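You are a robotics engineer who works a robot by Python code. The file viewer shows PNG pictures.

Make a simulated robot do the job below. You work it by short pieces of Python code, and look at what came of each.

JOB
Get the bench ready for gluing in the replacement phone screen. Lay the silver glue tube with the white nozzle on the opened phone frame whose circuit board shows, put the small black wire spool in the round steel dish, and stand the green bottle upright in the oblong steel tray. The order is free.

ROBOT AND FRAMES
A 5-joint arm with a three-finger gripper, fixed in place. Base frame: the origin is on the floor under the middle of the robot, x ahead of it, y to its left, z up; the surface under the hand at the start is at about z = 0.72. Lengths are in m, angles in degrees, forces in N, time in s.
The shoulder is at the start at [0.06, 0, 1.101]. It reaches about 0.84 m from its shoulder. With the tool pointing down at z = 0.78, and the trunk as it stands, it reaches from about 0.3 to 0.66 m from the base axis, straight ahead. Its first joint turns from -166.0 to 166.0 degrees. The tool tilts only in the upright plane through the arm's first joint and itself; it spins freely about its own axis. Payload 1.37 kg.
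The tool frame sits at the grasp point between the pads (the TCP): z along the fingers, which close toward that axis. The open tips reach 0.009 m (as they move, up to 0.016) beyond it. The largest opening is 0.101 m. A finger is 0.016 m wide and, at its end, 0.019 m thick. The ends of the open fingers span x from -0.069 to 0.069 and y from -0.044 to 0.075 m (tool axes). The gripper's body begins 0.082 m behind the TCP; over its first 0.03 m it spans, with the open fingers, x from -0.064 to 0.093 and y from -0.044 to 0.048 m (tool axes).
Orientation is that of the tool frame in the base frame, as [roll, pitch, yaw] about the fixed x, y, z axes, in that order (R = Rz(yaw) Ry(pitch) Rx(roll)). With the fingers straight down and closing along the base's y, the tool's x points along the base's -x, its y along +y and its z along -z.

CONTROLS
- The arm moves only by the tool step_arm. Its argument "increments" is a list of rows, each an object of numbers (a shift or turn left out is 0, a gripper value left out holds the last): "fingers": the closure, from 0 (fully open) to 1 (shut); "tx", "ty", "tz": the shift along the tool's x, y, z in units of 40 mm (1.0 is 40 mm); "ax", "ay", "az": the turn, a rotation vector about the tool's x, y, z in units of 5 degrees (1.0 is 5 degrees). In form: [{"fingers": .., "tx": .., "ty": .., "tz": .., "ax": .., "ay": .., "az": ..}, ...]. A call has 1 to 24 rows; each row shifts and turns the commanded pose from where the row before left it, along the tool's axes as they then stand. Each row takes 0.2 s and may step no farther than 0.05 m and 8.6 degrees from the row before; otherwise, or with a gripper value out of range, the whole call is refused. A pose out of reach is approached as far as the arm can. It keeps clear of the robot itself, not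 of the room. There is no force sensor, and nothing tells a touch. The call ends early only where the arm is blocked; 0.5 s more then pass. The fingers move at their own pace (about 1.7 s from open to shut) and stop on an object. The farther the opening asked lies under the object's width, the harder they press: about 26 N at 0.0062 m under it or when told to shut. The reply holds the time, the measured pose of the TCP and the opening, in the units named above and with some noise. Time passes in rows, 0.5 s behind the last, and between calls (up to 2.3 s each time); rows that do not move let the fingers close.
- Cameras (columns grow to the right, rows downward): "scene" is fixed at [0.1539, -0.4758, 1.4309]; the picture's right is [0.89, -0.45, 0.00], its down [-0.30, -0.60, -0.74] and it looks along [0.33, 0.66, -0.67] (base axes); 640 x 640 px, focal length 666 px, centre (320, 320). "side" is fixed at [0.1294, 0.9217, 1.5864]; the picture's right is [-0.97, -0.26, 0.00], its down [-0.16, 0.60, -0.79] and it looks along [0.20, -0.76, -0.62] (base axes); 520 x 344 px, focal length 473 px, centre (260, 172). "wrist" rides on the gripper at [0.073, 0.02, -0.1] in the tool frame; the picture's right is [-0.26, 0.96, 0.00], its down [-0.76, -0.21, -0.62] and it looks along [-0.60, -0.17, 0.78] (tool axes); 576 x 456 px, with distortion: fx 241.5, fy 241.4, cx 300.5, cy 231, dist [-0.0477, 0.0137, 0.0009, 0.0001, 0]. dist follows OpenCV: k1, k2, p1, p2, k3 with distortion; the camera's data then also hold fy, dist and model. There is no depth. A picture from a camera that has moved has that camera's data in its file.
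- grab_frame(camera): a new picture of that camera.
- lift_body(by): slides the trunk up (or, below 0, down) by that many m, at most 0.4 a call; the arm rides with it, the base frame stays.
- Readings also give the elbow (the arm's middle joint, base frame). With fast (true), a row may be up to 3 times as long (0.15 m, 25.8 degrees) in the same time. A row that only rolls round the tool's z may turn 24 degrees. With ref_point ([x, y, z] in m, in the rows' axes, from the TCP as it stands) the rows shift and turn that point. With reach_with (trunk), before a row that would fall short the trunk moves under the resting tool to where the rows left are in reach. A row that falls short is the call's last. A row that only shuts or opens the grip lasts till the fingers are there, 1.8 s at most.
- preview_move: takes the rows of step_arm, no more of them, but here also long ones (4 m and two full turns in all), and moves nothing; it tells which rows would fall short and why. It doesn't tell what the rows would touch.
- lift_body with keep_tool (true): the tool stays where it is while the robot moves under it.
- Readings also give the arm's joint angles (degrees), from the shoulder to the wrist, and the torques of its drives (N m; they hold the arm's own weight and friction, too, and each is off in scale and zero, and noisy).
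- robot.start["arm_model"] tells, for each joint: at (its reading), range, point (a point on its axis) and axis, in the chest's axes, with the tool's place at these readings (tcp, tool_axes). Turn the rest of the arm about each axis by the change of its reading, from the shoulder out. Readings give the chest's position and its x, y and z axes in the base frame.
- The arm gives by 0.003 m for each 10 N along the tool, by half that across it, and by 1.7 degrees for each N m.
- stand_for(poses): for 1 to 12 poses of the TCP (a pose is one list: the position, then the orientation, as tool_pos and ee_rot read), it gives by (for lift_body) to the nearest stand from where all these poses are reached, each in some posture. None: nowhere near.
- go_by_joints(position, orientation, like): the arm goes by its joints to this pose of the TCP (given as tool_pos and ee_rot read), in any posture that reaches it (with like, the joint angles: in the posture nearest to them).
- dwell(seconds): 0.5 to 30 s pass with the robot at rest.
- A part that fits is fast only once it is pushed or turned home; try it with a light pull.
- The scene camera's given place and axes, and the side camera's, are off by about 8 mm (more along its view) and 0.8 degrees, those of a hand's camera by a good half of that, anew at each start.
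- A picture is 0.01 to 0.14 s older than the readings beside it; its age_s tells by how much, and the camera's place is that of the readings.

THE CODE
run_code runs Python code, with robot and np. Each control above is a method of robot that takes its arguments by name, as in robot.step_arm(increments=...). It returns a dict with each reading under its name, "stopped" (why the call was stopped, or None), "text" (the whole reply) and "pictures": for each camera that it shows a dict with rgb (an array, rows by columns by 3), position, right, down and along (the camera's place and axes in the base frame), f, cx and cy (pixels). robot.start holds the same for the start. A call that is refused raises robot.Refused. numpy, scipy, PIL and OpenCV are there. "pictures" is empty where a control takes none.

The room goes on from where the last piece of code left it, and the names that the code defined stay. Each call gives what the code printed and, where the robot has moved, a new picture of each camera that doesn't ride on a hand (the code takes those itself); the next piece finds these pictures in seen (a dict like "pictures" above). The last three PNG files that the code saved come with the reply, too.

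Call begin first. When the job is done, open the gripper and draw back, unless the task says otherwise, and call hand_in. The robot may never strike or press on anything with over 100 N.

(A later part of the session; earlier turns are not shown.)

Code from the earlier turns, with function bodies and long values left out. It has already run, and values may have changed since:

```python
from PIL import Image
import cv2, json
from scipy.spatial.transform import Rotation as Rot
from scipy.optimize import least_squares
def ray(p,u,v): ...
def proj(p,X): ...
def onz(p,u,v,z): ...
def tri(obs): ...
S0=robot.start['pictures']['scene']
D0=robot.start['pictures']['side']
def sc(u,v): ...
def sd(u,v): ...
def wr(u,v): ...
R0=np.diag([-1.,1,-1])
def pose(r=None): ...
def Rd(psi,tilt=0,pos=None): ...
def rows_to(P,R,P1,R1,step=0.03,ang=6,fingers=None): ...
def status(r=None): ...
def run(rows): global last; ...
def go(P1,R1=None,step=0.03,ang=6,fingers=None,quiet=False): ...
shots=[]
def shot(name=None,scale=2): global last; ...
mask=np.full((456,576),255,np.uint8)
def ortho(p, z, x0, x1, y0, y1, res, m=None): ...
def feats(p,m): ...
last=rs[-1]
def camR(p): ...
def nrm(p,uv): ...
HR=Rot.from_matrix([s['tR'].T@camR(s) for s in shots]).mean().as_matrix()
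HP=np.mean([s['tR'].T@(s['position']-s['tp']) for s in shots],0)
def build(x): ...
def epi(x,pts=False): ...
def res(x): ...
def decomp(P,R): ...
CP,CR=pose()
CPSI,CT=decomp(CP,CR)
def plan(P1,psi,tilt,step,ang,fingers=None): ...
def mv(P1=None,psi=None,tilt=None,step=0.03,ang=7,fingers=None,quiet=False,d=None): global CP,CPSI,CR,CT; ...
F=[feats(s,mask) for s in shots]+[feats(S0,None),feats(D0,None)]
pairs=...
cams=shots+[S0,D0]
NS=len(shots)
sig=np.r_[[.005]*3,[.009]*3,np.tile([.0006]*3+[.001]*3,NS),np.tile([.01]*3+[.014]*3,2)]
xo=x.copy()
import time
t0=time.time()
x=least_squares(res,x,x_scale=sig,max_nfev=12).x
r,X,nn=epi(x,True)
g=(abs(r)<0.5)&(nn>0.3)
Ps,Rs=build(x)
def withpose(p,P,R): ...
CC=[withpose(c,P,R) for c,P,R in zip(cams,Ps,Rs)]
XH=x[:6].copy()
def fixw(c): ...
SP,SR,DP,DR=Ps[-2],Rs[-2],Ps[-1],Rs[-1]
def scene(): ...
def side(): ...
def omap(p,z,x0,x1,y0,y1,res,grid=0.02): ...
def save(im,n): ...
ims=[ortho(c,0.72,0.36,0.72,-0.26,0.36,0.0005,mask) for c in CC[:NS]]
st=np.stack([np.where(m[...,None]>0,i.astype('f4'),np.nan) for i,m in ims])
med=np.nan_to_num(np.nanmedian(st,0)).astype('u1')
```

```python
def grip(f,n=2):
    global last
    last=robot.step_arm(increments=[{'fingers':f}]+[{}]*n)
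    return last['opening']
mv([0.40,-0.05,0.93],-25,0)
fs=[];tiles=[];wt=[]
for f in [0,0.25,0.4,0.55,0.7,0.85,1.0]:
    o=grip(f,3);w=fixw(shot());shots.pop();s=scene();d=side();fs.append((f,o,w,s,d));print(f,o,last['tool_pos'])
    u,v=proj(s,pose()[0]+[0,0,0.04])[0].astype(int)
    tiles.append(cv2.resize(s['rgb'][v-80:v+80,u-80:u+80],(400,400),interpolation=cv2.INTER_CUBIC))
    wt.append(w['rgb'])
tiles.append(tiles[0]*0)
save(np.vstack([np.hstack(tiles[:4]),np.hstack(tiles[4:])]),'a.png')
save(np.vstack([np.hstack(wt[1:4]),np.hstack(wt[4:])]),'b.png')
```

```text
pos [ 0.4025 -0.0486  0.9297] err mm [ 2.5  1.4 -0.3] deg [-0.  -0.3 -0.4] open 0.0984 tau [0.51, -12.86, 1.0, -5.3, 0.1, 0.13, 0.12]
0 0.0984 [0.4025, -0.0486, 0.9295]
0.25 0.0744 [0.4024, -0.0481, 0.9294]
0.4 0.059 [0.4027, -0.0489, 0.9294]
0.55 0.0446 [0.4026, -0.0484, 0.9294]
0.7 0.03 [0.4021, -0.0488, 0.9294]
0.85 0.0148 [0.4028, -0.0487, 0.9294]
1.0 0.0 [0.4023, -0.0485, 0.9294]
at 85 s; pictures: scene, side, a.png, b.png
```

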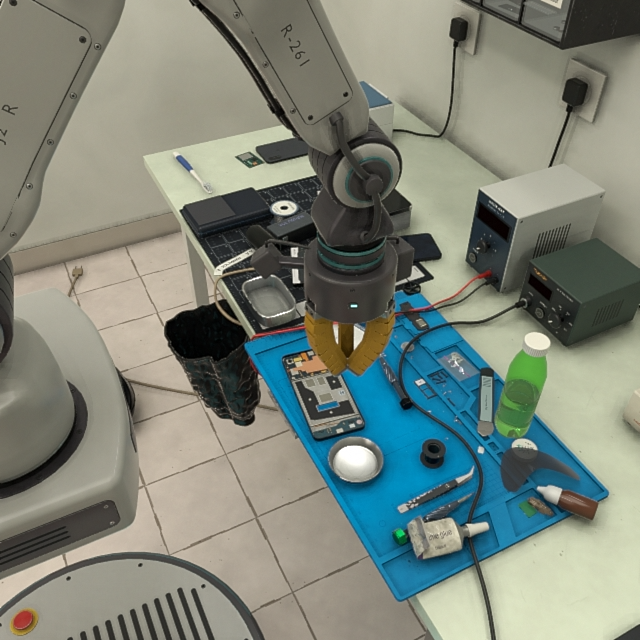

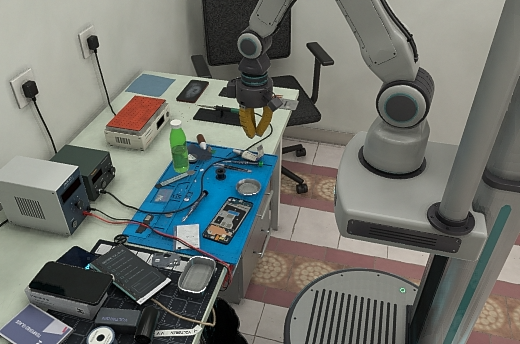

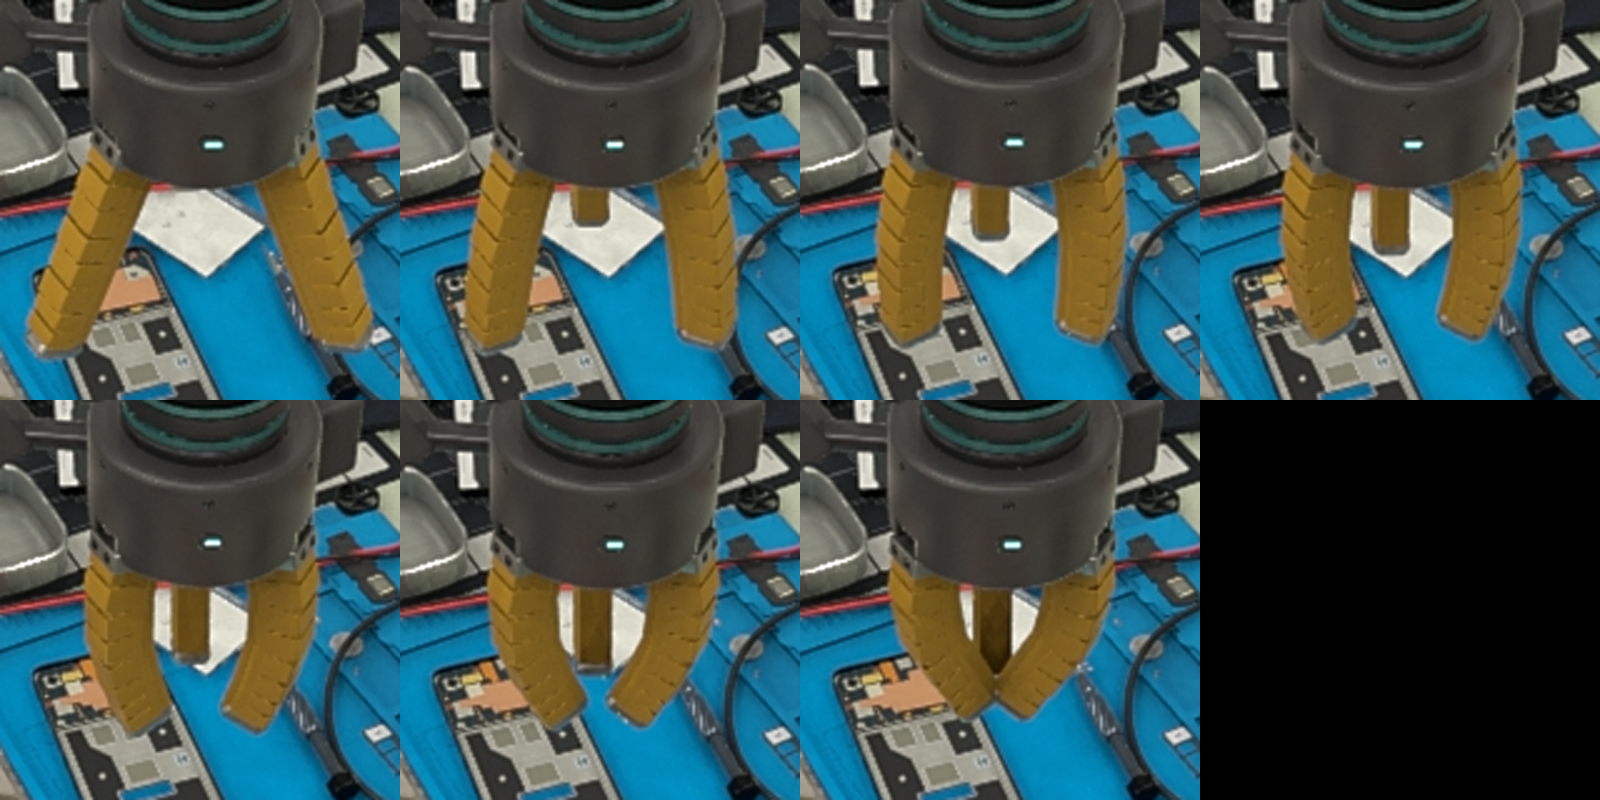

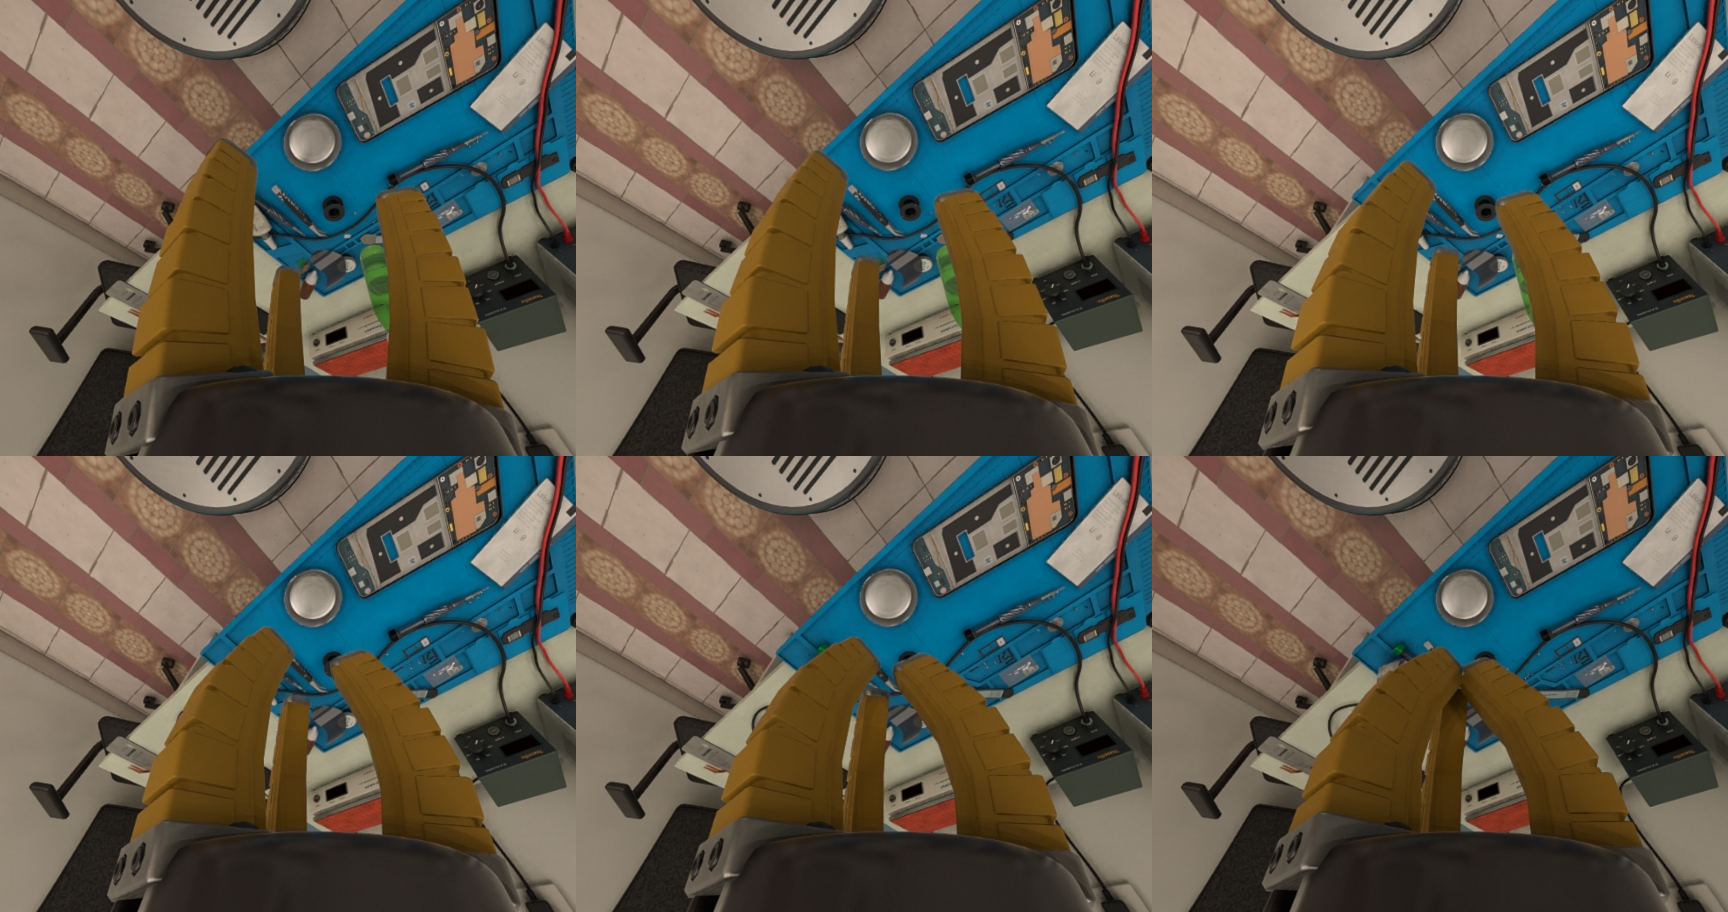

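```python
def planewarp(p,O,U,V,nu,nv):
    uu,vv=np.meshgrid(np.arange(nu),np.arange(nv))
    P=O+uu.reshape(-1,1)*U+vv.reshape(-1,1)*V
    q=proj(p,P).astype('f4').reshape(nv,nu,2)
    return cv2.remap(p['rgb'],q[...,0],q[...,1],cv2.INTER_CUBIC)
tl=[]
for f,o,w,s,d in fs:
    R=w['tR'];P=w['tp'];rr=0.0002
    im=planewarp(w,P+R@[0.008,-0.005,-0.07],R[:,1]*rr,R[:,2]*rr,430,470)
    im=np.clip(im*1.5,0,255).astype('u1');ov=im.copy()
    for y in np.arange(0,0.081,0.01):
        u=int(round((y+.005)/rr));cv2.line(ov,(u,0),(u,470),(255,255,255),1);cv2.putText(ov,'%d'%round(y*1000),(u+2,12),0,.4,(255,255,255))
    for z in np.arange(-.06,0.021,0.01):
        v=int(round((z+.07)/rr));cv2.line(ov,(0,v),(430,v),(255,255,255),1);cv2.putText(ov,'%d'%round(z*1000),(2,v-2),0,.4,(255,255,255))
    im=cv2.addWeighted(im,.5,ov,.5,0);cv2.putText(im,'f=%.2f'%f,(330,40),0,.6,(0,255,0),2);tl.append(im)
tl.append(tl[0]*0)
save(np.vstack([np.hstack(tl[:4]),np.hstack(tl[4:])]),'a.png')
# object geometry: crops
def crop(p,X,half=40,scale=6):
    u,v=np.round(proj(p,np.array(X))[0]).astype(int)
    im=cv2.copyMakeBorder(p['rgb'],200,200,200,200,cv2.BORDER_CONSTANT)[v+200-half:v+200+half,u+200-half:u+200+half]
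    return cv2.resize(im,None,fx=scale,fy=scale,interpolation=cv2.INTER_CUBIC),(u-half,v-half,scale)
for i,c in enumerate(CC): print(i,c['position'],proj(c,[0.45,-0.19,0.735])[0].round())
```

```text
0 [0.4042 0.0241 1.1159] [175. 129.]
1 [ 0.4219 -0.081   1.0826] [227. 100.]
2 [ 0.3895 -0.1802  1.032 ] [308. 112.]
3 [ 0.4003 -0.0088  1.0032] [161. 152.]
4 [0.3796 0.122  1.0254] [ 97. 186.]
5 [0.379  0.278  1.0219] [ 13. 213.]
6 [0.3929 0.1624 1.0347] [-2343. -2949.]
7 [ 0.4492 -0.0505  1.0317] [ 244. -235.]
8 [ 0.4541 -0.2098  1.0026] [312.  70.]
9 [0.476  0.0612 1.0422] [301. 236.]
10 [ 0.4674 -0.078   0.9839] [296. 173.]
11 [ 0.5182 -0.1159  0.9807] [355. 149.]
12 [0.5186 0.0226 1.0066] [457. 171.]
13 [ 0.4515 -0.0377  1.0504] [210. 221.]
14 [ 0.4397 -0.164   0.9895] [267. 213.]
15 [ 0.4314 -0.1523  0.9902] [261. 208.]
16 [ 0.4311 -0.1485  0.9912] [261. 209.]
17 [0.5201 0.0553 1.0077] [381. 241.]
18 [0.4341 0.0811 1.0213] [281. 271.]
19 [0.3245 0.0393 0.9494] [ 91. 151.]
20 [ 0.4733 -0.0722  1.0164] [114. -60.]
21 [0.3985 0.126  1.0238] [116. 203.]
22 [0.4029 0.3143 0.9926] [ 78. 226.]
23 [0.3716 0.0217 1.0208] [160. 174.]
24 [ 0.1468 -0.4828  1.4412] [437. 539.]
25 [0.1322 0.9284 1.5867] [251. 156.]
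at 85 s; pictures: a.png
```

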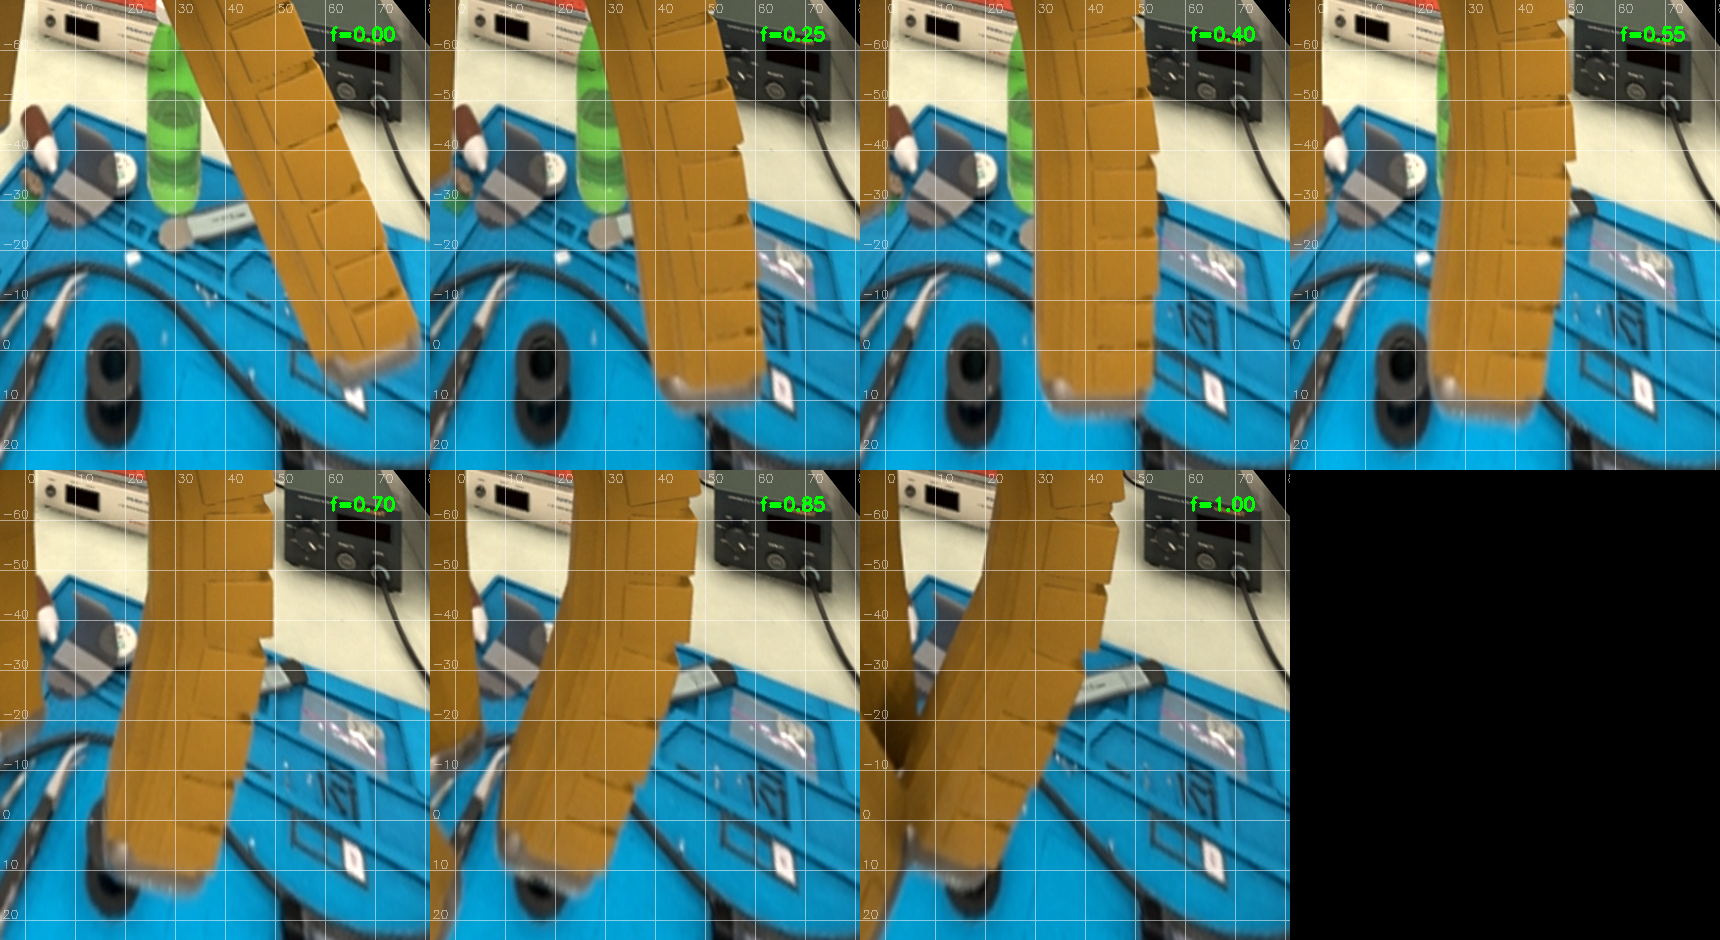

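```python
grip(0)
def resync():
    global CP,CR,CPSI,CT
    P,R=pose();CPSI,CT=decomp(P,R);CP=P;CR=Rd(CPSI,CT,P)
resync()
TV=[]
mv([0.46,-0.19,0.86],0,0); mv([0.46,-0.19,0.815],0,0); TV.append(fixw(shot()))
mv([0.45,-0.185,0.815],80,0); TV.append(fixw(shot()))
mv([0.45,-0.185,0.815],-100,0); TV.append(fixw(shot()))
mv([0.45,-0.185,0.815],-170,0); TV.append(fixw(shot()))
tl=[];info=[]
for c in TV:
    im,inf=crop(c,[0.46,-0.19,0.74],90,4);tl.append(np.clip(im*1.3,0,255).astype('u1'));info.append(inf)
save(np.vstack([np.hstack(tl[:2]),np.hstack(tl[2:])]),'a.png');print(info)
```

```text
pos [ 0.4599 -0.1902  0.8603] err mm [-0.1 -0.2  0.3] deg [-0.  -0.1 -0. ] open 0.0985 tau [-0.17, -16.26, 0.84, -6.22, 0.12, 0.17, 0.18]
pos [ 0.4594 -0.1911  0.8144] err mm [-0.6 -1.1 -0.6] deg [-0.  0. -0.] open 0.0985 tau [-0.19, -17.52, 1.0, -5.21, 0.11, 0.04, 0.21]
pos [ 0.449  -0.1837  0.8153] err mm [-1.   1.3  0.3] deg [ 0.1 -0.1  0.1] open 0.0985 tau [-0.06, -17.1, 0.99, -5.01, 0.1, 0.01, 0.16]
pos [ 0.4487 -0.1843  0.8155] err mm [-1.3  0.7  0.5] deg [-0.  -0.  -0.1] open 0.0985 tau [-0.04, -16.28, 0.96, -5.56, 0.1, 0.14, 0.18]
pos [ 0.4477 -0.1831  0.8158] err mm [-2.3  1.9  0.8] deg [-0.   0.1  0.1] open 0.0985 tau [0.03, -16.27, 0.93, -5.59, 0.11, 0.11, 0.18]
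[(np.int64(215), np.int64(84), 4), (np.int64(198), np.int64(83), 4), (np.int64(231), np.int64(85), 4), (np.int64(221), np.int64(69), 4)]
at 103 s; pictures: scene, side, a.png
```

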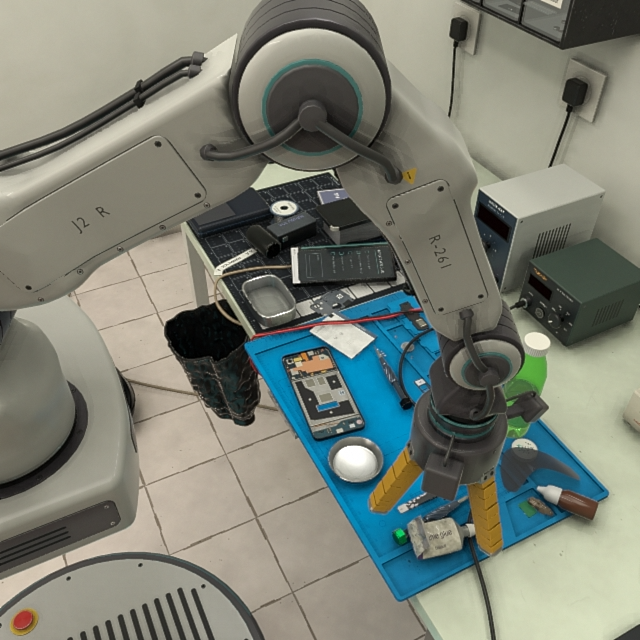

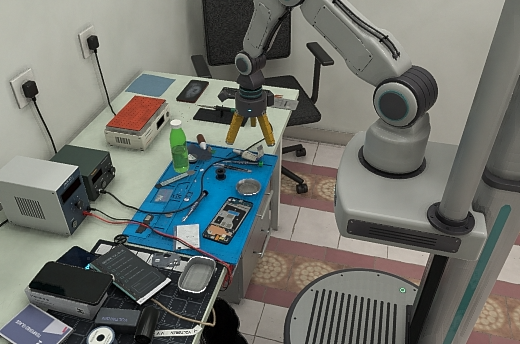

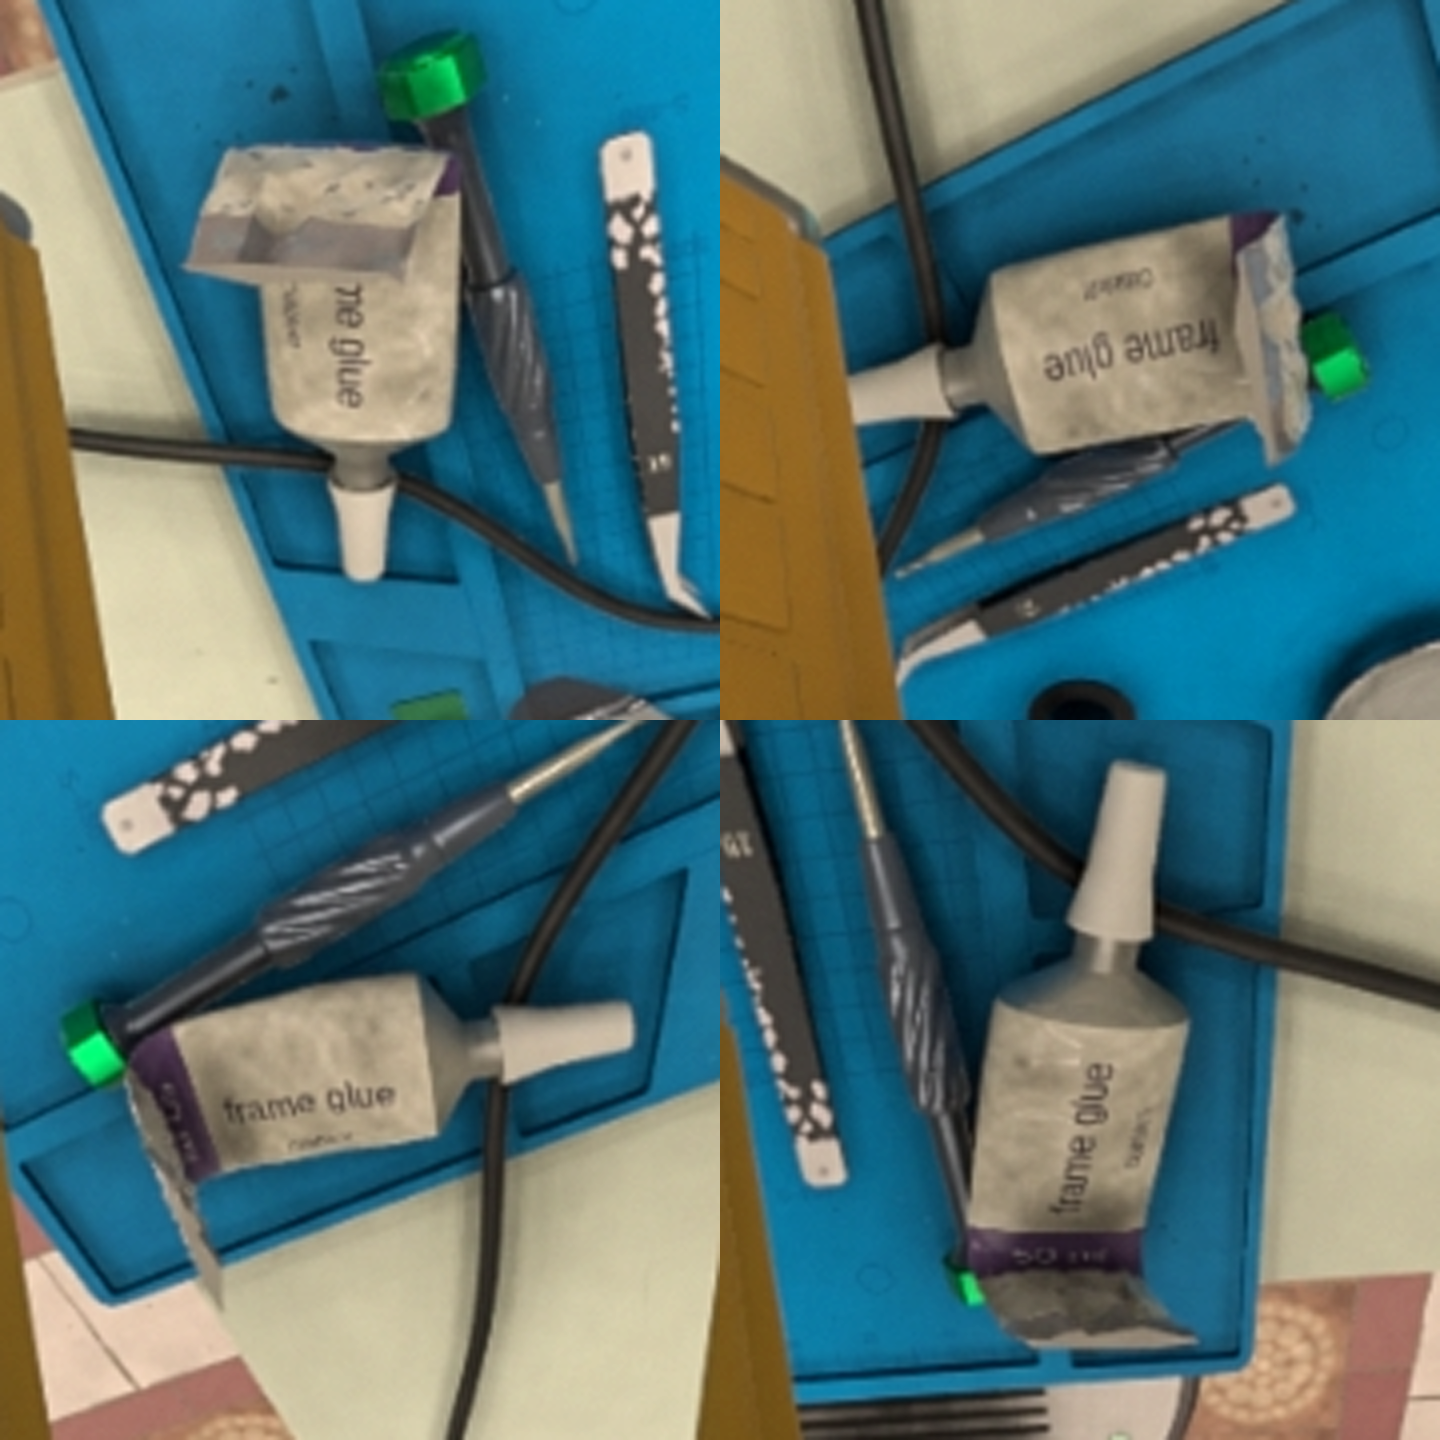

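```python
def T(u,v):
    k=(u>=720)+2*(v>=720);u0,v0,s=info[k]
    return (TV[k],u0+(u%720+.5)/s-.5,v0+(v%720+.5)/s-.5)
for n,o in dict(tip=[T(363,570),T(634,1024),T(1138,768)],
   e_glue=[T(350,400),T(1052,368),T(388,1098),T(1100,1070)],
   f_frame=[T(1212,340),T(229,1106),T(1068,1210)],
   tailR=[T(186,268),T(222,1310),T(1197,1340)],
   tailL=[T(402,275),T(1272,465)],
   purpR=[T(1228,217),T(218,1170),T(1143,1232)],
   purpL=[T(460,192),T(170,1025),T(970,1232)],
   shR=[T(275,420),T(992,273),T(1188,1020)],
   shL=[T(452,425),T(418,977),T(998,1000)],
   tw=[T(627,155),T(1277,505),T(127,824),T(824,1171)],
   spot=[T(280,95),T(1297,216)],
   ring=[T(1390,436),T(12,920),T(876,1279)],
   sdcollar=[T(553,482),T(980,535),T(512,795),T(876,838)],
   corner=[T(688,869),T(1017,745)],
   ).items():
    print(n,*tri(o))
# plane sweep height map
def sweep(views,x0,x1,y0,y1,res,zs,win=7,masks=None):
    best=None;C=[]
    for z in zs:
        L=[];M=[]
        for k,c in enumerate(views):
            im,m=ortho(c,z,x0,x1,y0,y1,res,mask if masks is None else masks[k]);g=im.astype('f4').mean(2)
            g=g-cv2.GaussianBlur(g,(0,0),4);g=g/np.sqrt(cv2.GaussianBlur(g*g,(0,0),4)+2)
            L.append(g);M.append(m>0)
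        s=0;n=0
        for i in range(len(L)):
            for j in range(i):
                mm=M[i]&M[j];s=s+np.clip(cv2.GaussianBlur(L[i]*L[j],(0,0),win/2),-0.1,1)*mm;n=n+mm
        C.append(s/np.maximum(n,1))
    C=np.array(C);return np.array(zs)[C.argmax(0)],C.max(0)
H,Q=sweep(TV+[CC[i] for i in (2,8,10,11,14)],0.40,0.54,-0.23,-0.12,0.0004,np.arange(0.716,0.752,0.001))
for i in range(10,H.shape[0],15):
    print('%.3f'%(0.54-i*.0004),' '.join('%2d'%round((H[i,j]-.7)*1000) if Q[i,j]>0.12 else ' .' for j in range(0,H.shape[1],10)))
print('y    ',' '.join('%2d'%(round((.12+j*.0004)*1000)%100) for j in range(0,H.shape[1],10)))
```

```text
tip [ 0.5119 -0.2026  0.7379] [0.0006, 0.0009, 0.0007]
e_glue [ 0.4643 -0.1933  0.7457] [0.0002, 0.0001, 0.0002, 0.0001]
f_frame [ 0.4342 -0.1842  0.7417] [0.0005, 0.001, 0.0013]
tailR [ 0.4224 -0.2078  0.7738] [0.0003, 0.0005, 0.0003]
tailL [ 0.4296 -0.1763  0.7813] [0.0001, 0.0001]
purpR [ 0.4226 -0.2009  0.7323] [0.0009, 0.0009, 0.0009]
purpL [ 0.4316 -0.1643  0.7424] [0.0005, 0.0012, 0.001]
shR [ 0.4689 -0.2113  0.7358] [0.0008, 0.0009, 0.0006]
shL [ 0.4776 -0.1754  0.7411] [0.0002, 0.0005, 0.0007]
tw [ 0.4386 -0.1316  0.7242] [0.0003, 0.0004, 0.0005, 0.0005]
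spot [ 0.4116 -0.1928  0.7231] [0.0002, 0.0002]
ring [ 0.4086 -0.1371  0.7224] [0.0003, 0.0004, 0.0006]
sdcollar [ 0.5043 -0.1563  0.7294] [0.0003, 0.0005, 0.0009, 0.0009]
corner [ 0.5215 -0.1794  0.7444] [0.0064, 0.0064]
0.536 23 24 31 32 33 32 25 23 28 28 28 33 28 27 26 25  .  .  . 26  .  .  .  .  . 30 27 27
0.530 23  . 31 32 32 26 23 23 27 28 29 29  . 27 25 23 26 26 25 24  .  .  .  .  .  . 25 27
0.524 29 26 31 32 32 35 23 48 27 28 42 29 29 28 28 25 26 22 28 27 26 25 23 20 16  .  . 27
0.518 23 25 31 31 32 34 23 48 28 28 27 29 29 28 26 27 27 34 32 46 21 35 30 27 26 26 25 27
0.512 23 23 28  . 26 23 22 52 28 28 28 25 46 29 29 28 28 30 22 37 40 42 39 25 19 28 27 26
0.506 23 23 29 30 27 24 23 37 29 29 28 29 23 46 29 30 30 35 38 37 36 39 38 36 34 24 29 26
0.500 32  . 29 31 25 25 23 37 31 28 27 26 30 26 25 29 29 29 38 39 29 38 38 41  . 21 28 24
0.494 31  . 29  . 25 25 23 23 23 29 29 28 31 26 27 26 27 38 38 41 25 38 37 34 28 23 27 26
0.488 31  . 29 30 25 24 24 31 23 31 32 29 29 28 38 26 27 37 42 45 43 38 37 30 34 17 27 26
0.482 29 28 28 29 24 24 24 22 21 33 33 33 42 25 24 39 39 38 24 40 37 37 30 30 30 30 29 30
0.476 31 27 27 29 24 24 24 32 31 34 34 34 29 40 41 46 48 47 47 46 42 38 36  .  . 49 28 29
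0.470 31 26 27 28 24 24 24 22 22 34 34 34 32 39 41 46 46 50 48 47 46 44 40 36 33 27 27 25
0.464 23 25 26 27 24 23 23 32 33 34 35 34 38 39 43 45 46 46 46 45 44 42 36 34 33 16 26 26
0.458 23 24 26 26 25 27 23 22 30 33 34 35 38 39 44 44 44 45 44 44 42 42 34 33 33 25 27 26
0.452 37 25 25 26 25 27 23 45 32 31 32 33 39 42 43 44 44 44 43 42 39 38 33 31  . 23 27 26
0.446 23 24 25 25 25 27 22  . 31 31 31 32 40 42 43 43 44 44 43 39 38 36 33 33 29 21 27 25
0.440  . 23 25 25 25 26  .  . 31 33 31 39 41 43 43 44 44 43 42 40 38 33 33  .  . 20 27 26
0.434 23 23 24 24 24  .  .  .  .  . 30 42 43 45  .  . 42 41 42 38 38 33 32  .  .  . 27 26
0.428 23  .  . 22  .  .  . 22  . 31 30 32 52 41 42 40 41 41 41 34 33 33  .  .  .  . 27 24
0.422  .  .  .  .  .  .  .  . 22 28 27 42 52 48 47 48 35 33 33 41 30  . 18  .  . 20 27 26
0.416  .  .  .  .  .  .  .  . 25 31 37 39 37 21 21 51 47 50 43 42 51 52 22  .  . 21 27 24
0.410  .  .  . 22 23 23  .  .  . 31 36 39 38 26 28 30 27  . 22  .  .  .  .  .  . 17 28 26
0.404  .  .  .  . 22 23  .  .  .  .  . 40 20 26 27 29 27 29  .  .  .  .  .  .  . 23 27 24
y     20 24 28 32 36 40 44 48 52 56 60 64 68 72 76 80 84 88 92 96  0  4  8 12 16 20 24 28
at 103 s; pictures: none, as the robot has not moved
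```

```python
from scipy.ndimage import map_coordinates, gaussian_filter
def circ(c,r,n=72):
    a=np.linspace(0,2*np.pi,n,endpoint=False);return np.array(c)+r*np.c_[np.cos(a),np.sin(a),0*a]
def draw(p,curves,X,half=40,scale=6,gain=1.3,pts=()):
    im,(u0,v0,s)=crop(p,X,half,scale);im=np.clip(im*gain,0,255).astype('u1')
    for C in curves:
        q=(proj(p,C)-[u0,v0]+.5)*s-.5
        for a in q: cv2.circle(im,tuple(int(round(t)) for t in a),1,(255,0,0),-1)
    return im
def fitcirc(views,c0,r0,masks=None):
    G=[]
    for v in views:
        g=v['rgb'].astype('f4');G.append([gaussian_filter(g[...,k],0.6) for k in range(3)])
    def cost(x):
        s=0
        for v,g in zip(views,G):
            sc_=np.linalg.norm(v['position']-x[:3])/v['f']*0.8
            a=proj(v,circ(x[:3],x[3]-sc_));b=proj(v,circ(x[:3],x[3]+sc_))
            d=np.sqrt(sum((map_coordinates(h,a.T[::-1],order=1)-map_coordinates(h,b.T[::-1],order=1))**2 for h in g))
            s+=np.sqrt(d+1).mean()
        return -s
    from scipy.optimize import minimize
    x0=np.r_[c0,r0];r=minimize(cost,x0,method='Nelder-Mead',options=dict(initial_simplex=np.vstack([x0,x0+np.eye(4)*0.001]),xatol=1e-5,fatol=1e-4))
    return r.x,r.fun
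vs=[CC[i] for i in (1,2,3,7,8,10,11,12,14)]
print(tri([(CC[1],634/2,256/2),(CC[2],812/2,290/2),(CC[3],531/2,363/2),(CC[8],563/2,372/2),(CC[10],721/2,103/2),(CC[12],822/2,178/2)]))
sp,_=fitcirc(vs,[0.5135,-0.087,0.747],0.0148);print('spool top',sp)
sb,_=fitcirc(vs,[0.5135,-0.087,0.724],0.0148);print('spool bottom',sb)
vd=[CC[i] for i in (0,3,8,12,13,14,17)]
di,_=fitcirc(vd,[0.421,-0.050,0.737],0.035);print('dish',di)
df,_=fitcirc(vd,[0.421,-0.050,0.724],0.028);print('dish floor',df)
r1=[draw(CC[i],[circ(sp[:3],sp[3],36),circ(sb[:3],sb[3],36)],sp[:3]-[0,0,.01],25,8,2.5) for i in (3,8,4,24)]
r2=[draw(CC[i],[circ(di[:3],di[3],36),circ(df[:3],df[3],36)],di[:3],50,4,1) for i in (3,8,14,24)]
save(np.vstack([np.hstack(r1),np.hstack(r2)]),'a.png')
r1=[crop(CC[i],[0.637,-0.09,0.81],100,4) for i in (0,1,24,25)]
binfo=[a[1] for a in r1];save(np.vstack([np.hstack([r1[0][0],r1[1][0]]),np.hstack([r1[2][0],r1[3][0]])]),'b.png');print(binfo)
```

```text
(array([ 0.5135, -0.0853,  0.7441]), [0.0003, 0.0002, 0.0011, 0.001, 0.0001, 0.0012])
spool top [ 0.514  -0.0859  0.7455  0.0153]
spool bottom [ 0.5148 -0.0858  0.7292  0.0172]
dish [ 0.4199 -0.0498  0.7365  0.0354]
dish floor [ 0.4202 -0.05    0.7269  0.0285]
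[(np.int64(172), np.int64(138), 4), (np.int64(235), np.int64(129), 4), (np.int64(422), np.int64(284), 4), (np.int64(79), np.int64(45), 4)]
at 103 s; pictures: a.png, b.png
```

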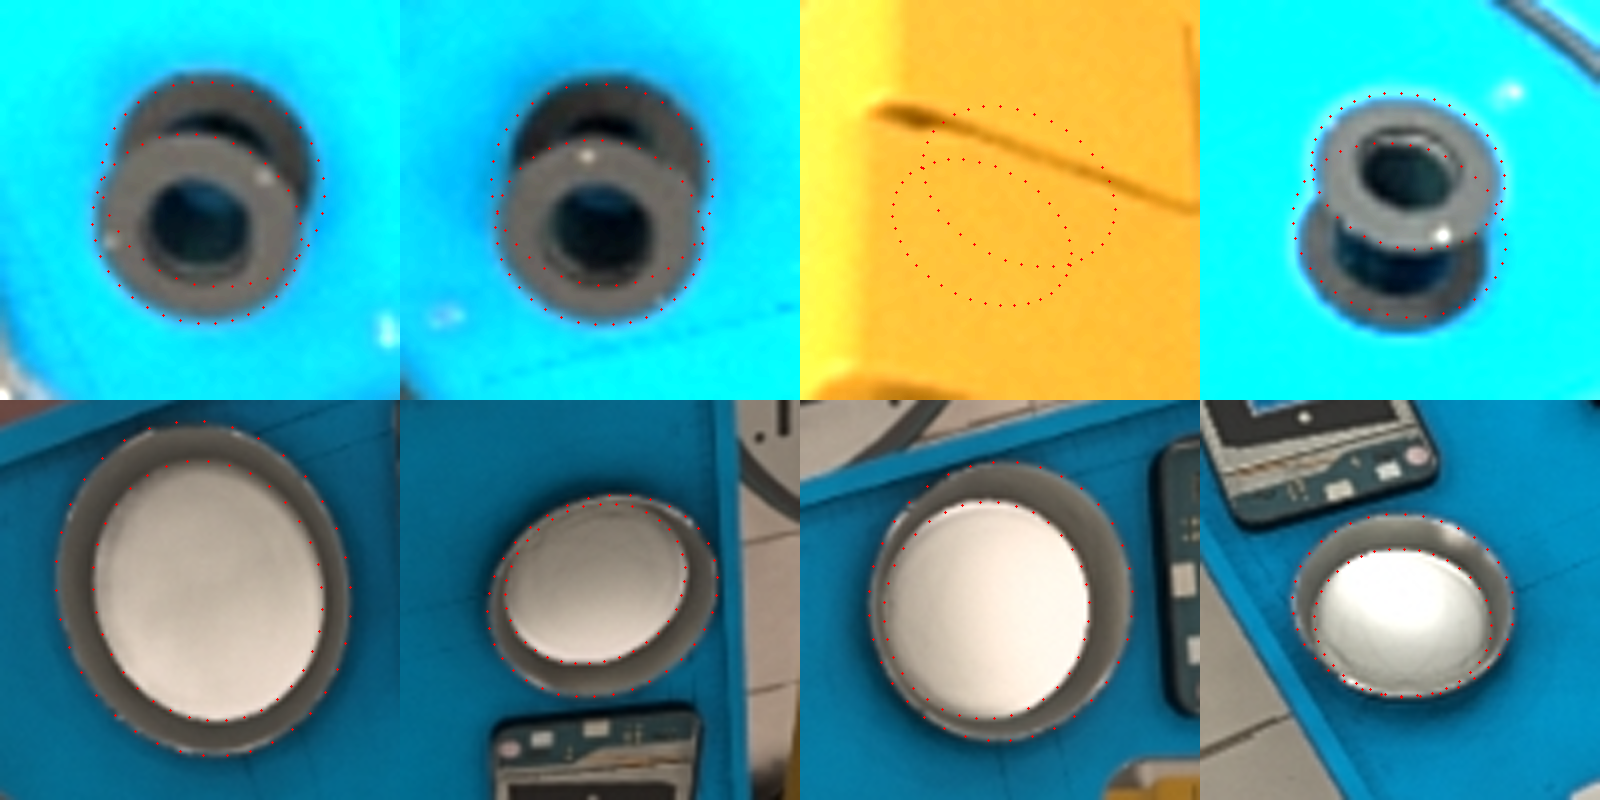

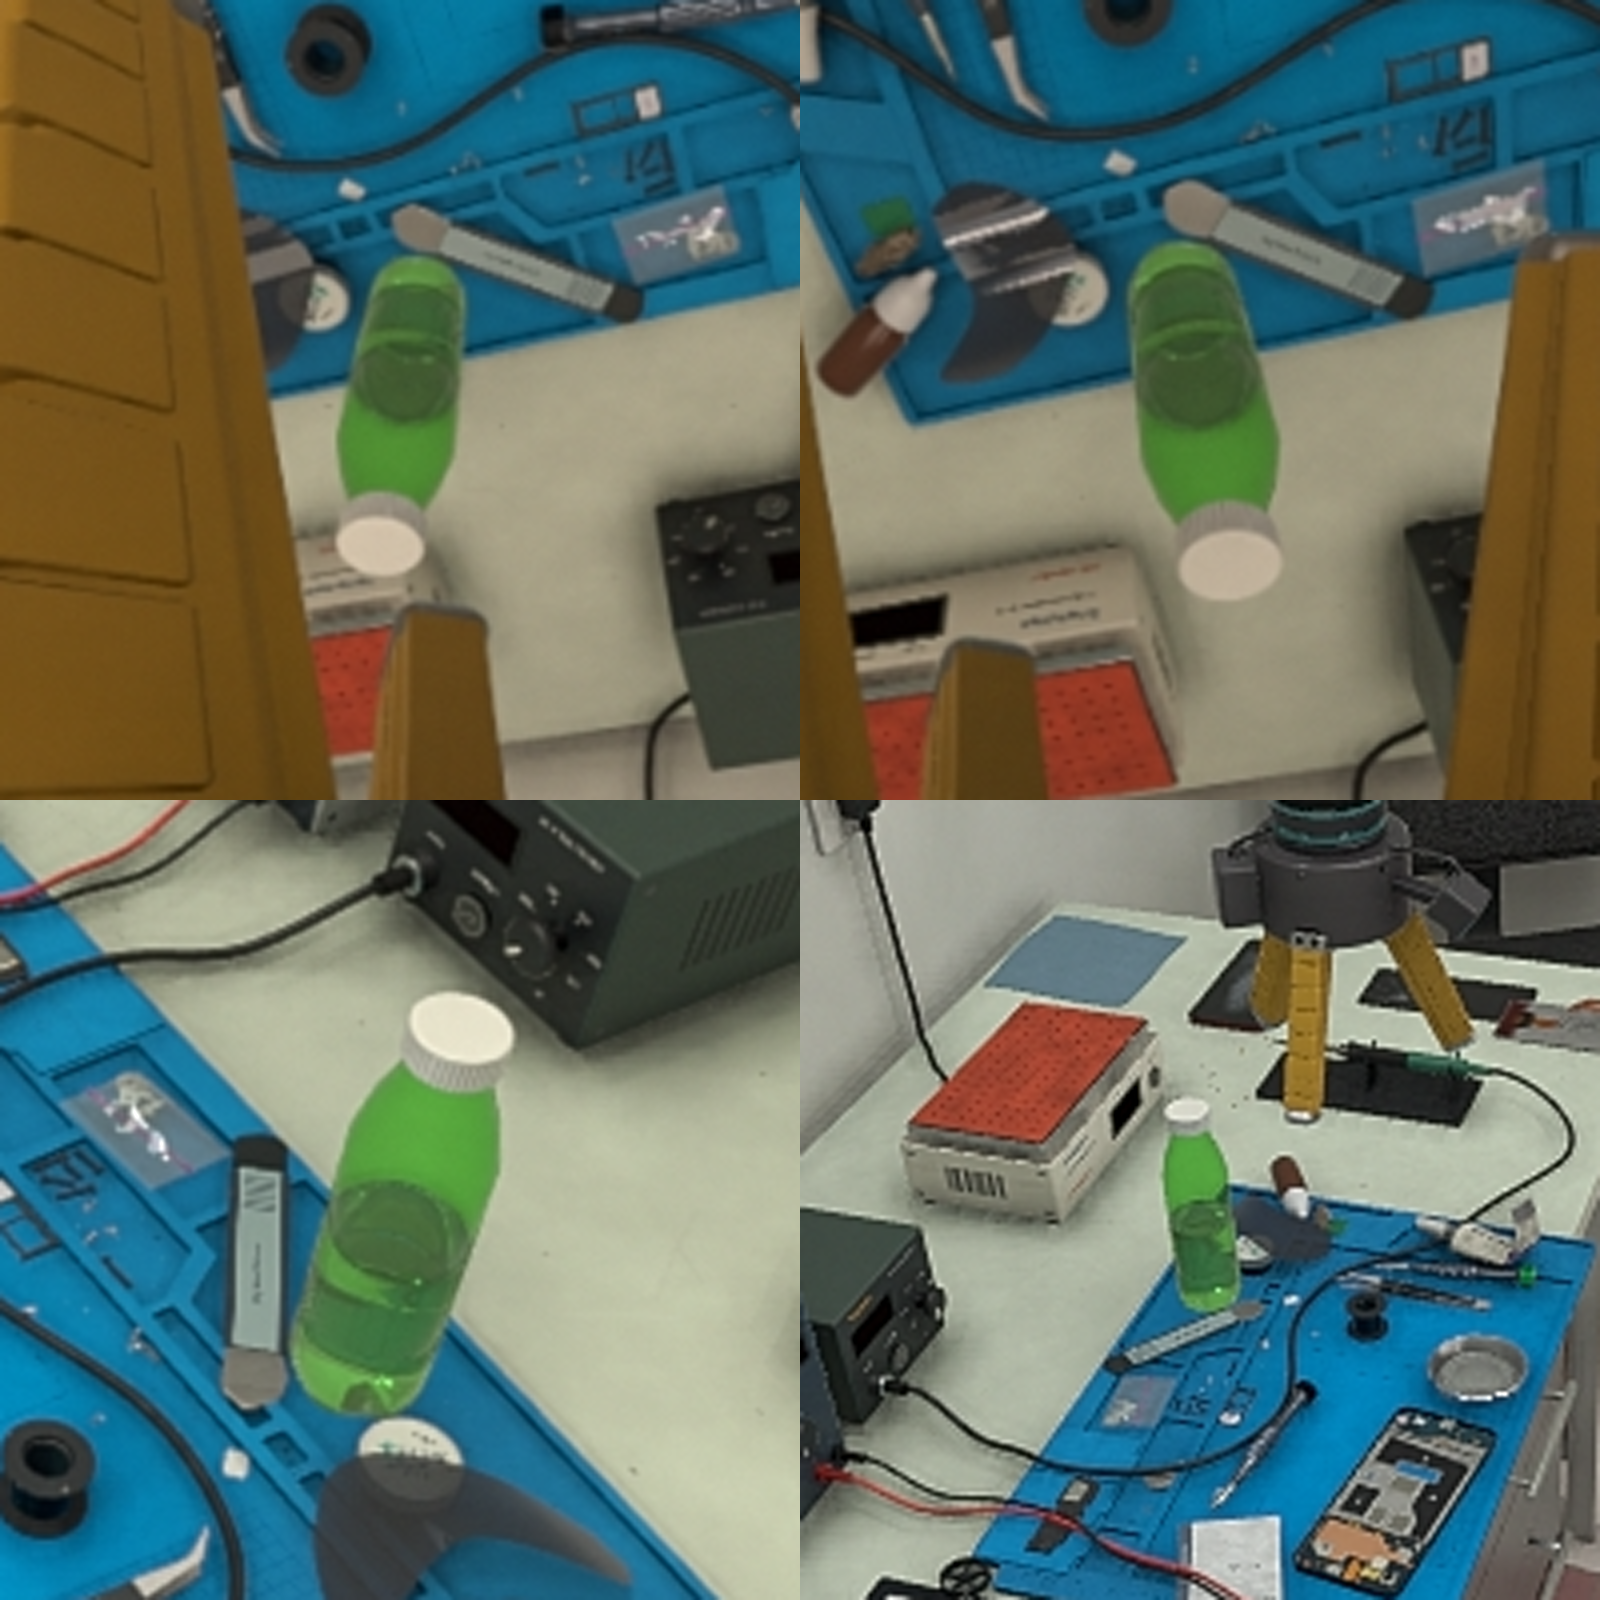

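```python
def goto(P,psi=None,tilt=None,step=0.03,ang=7,fine=True,**k):
    global CP
    e=mv(P,psi,tilt,step,ang,**k)
    # take the drift of the commanded pose into account
    CP=CP+e*0.8
    if fine and np.linalg.norm(e)>0.0012:
        e=mv(P,quiet=k.get('quiet',False));CP=CP+e*0.5
mv(d=[0,0,0.04]);mv([0.45,-0.15,0.86],0,0);resync()
goto([0.514,-0.086,0.80],0,0,fingers=0.5)
goto([0.514,-0.086,0.775],step=0.015)
w=fixw(shot());print(last['opening'])
save(draw(w,[circ(sp[:3],sp[3],36),circ([w['tp'][0],w['tp'][1],sp[2]],0.002,8)],sp[:3],100,4,1.5),'a.png')
print(fitcirc([w]+vs,sp[:3],sp[3]))
```

```text
pos [ 0.4489 -0.184   0.8566] err mm [-1.1  1.   1.6] deg [-0.1 -0.   0.3] open 0.0985 tau [-0.01, -16.74, 0.94, -5.61, 0.11, 0.23, 0.18]
pos [ 0.4481 -0.1505  0.8605] err mm [-1.9 -0.5  0.5] deg [0.2 0.2 0.4] open 0.0985 tau [0.13, -15.56, 0.86, -5.59, 0.12, 0.1, 0.13]
pos [ 0.5137 -0.0877  0.8001] err mm [-0.3 -1.7  0.1] deg [-0.   0.  -0.1] open 0.0492 tau [0.33, -18.11, 0.98, -5.46, 0.11, 0.04, 0.13]
pos [ 0.5131 -0.0845  0.799 ] err mm [-0.9  1.5 -1. ] deg [-0.  0. -0.] open 0.0492 tau [-0.01, -18.21, 0.92, -5.45, 0.12, 0.03, 0.2]
pos [ 0.5163 -0.0861  0.7736] err mm [ 2.3 -0.1 -1.4] deg [-0.  0. -0.] open 0.0492 tau [-0.02, -17.48, 0.83, -5.8, 0.1, 0.04, 0.17]
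pos [ 0.5138 -0.0861  0.7738] err mm [-0.2 -0.1 -1.2] deg [-0.  0. -0.] open 0.0492 tau [0.22, -18.44, 0.88, -5.18, 0.12, 0.04, 0.14]
0.0492
(array([ 0.514 , -0.0858,  0.7456,  0.0154]), np.float64(-63.5587043762207))
at 114 s; pictures: scene, side, a.png
```

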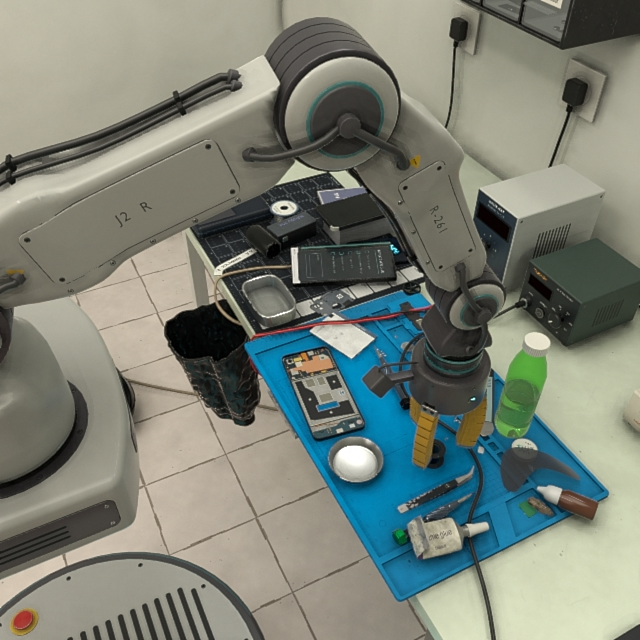

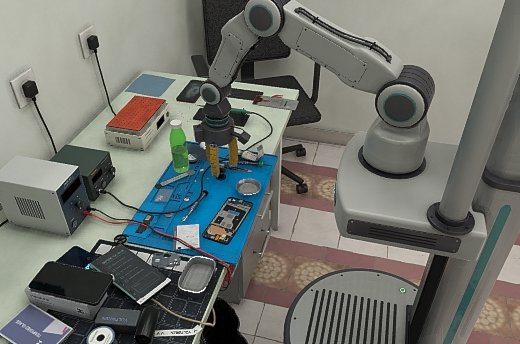

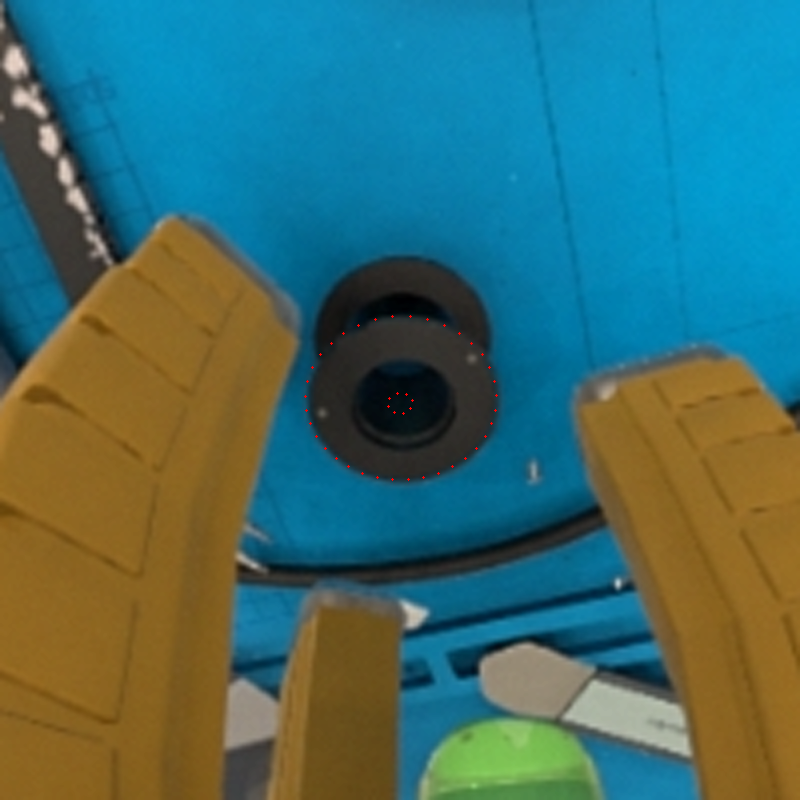

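```python
goto([0.514,-0.086,0.7495],step=0.008)
print(grip(0.64,2),grip(0.70,2),grip(0.76,3));status()
w=fixw(shot());print(last['opening'])
s=scene()
save(np.hstack([draw(w,[circ(sp[:3],sp[3],36)],sp[:3],100,4,1.5),draw(s,[],sp[:3],50,8,1.3)]),'a.png')
```

```text
pos [ 0.5119 -0.0853  0.751 ] err mm [-2.1  0.7  1.5] deg [-0.  0. -0.] open 0.0492 tau [-0.18, -17.71, 0.87, -5.71, 0.11, 0.11, 0.19]
pos [ 0.5148 -0.0862  0.7521] err mm [ 0.8 -0.2  2.6] deg [-0.  -0.1 -0. ] open 0.0492 tau [0.21, -17.58, 0.97, -5.53, 0.11, 0.27, 0.14]
0.0358 0.0293 0.0253
t 119.1 pos [0.5146, -0.0858, 0.7502] rot [-180.0, 0.0, 179.9] open 0.0253 q [10.7, 65.2, 0.0, 90.2, 0.0, 24.6, -10.7] tau [-0.2, -16.99, 0.88, -5.21, 0.1, -0.11, 0.18] stopped None
0.0253
at 120 s; pictures: scene, side, a.png
```

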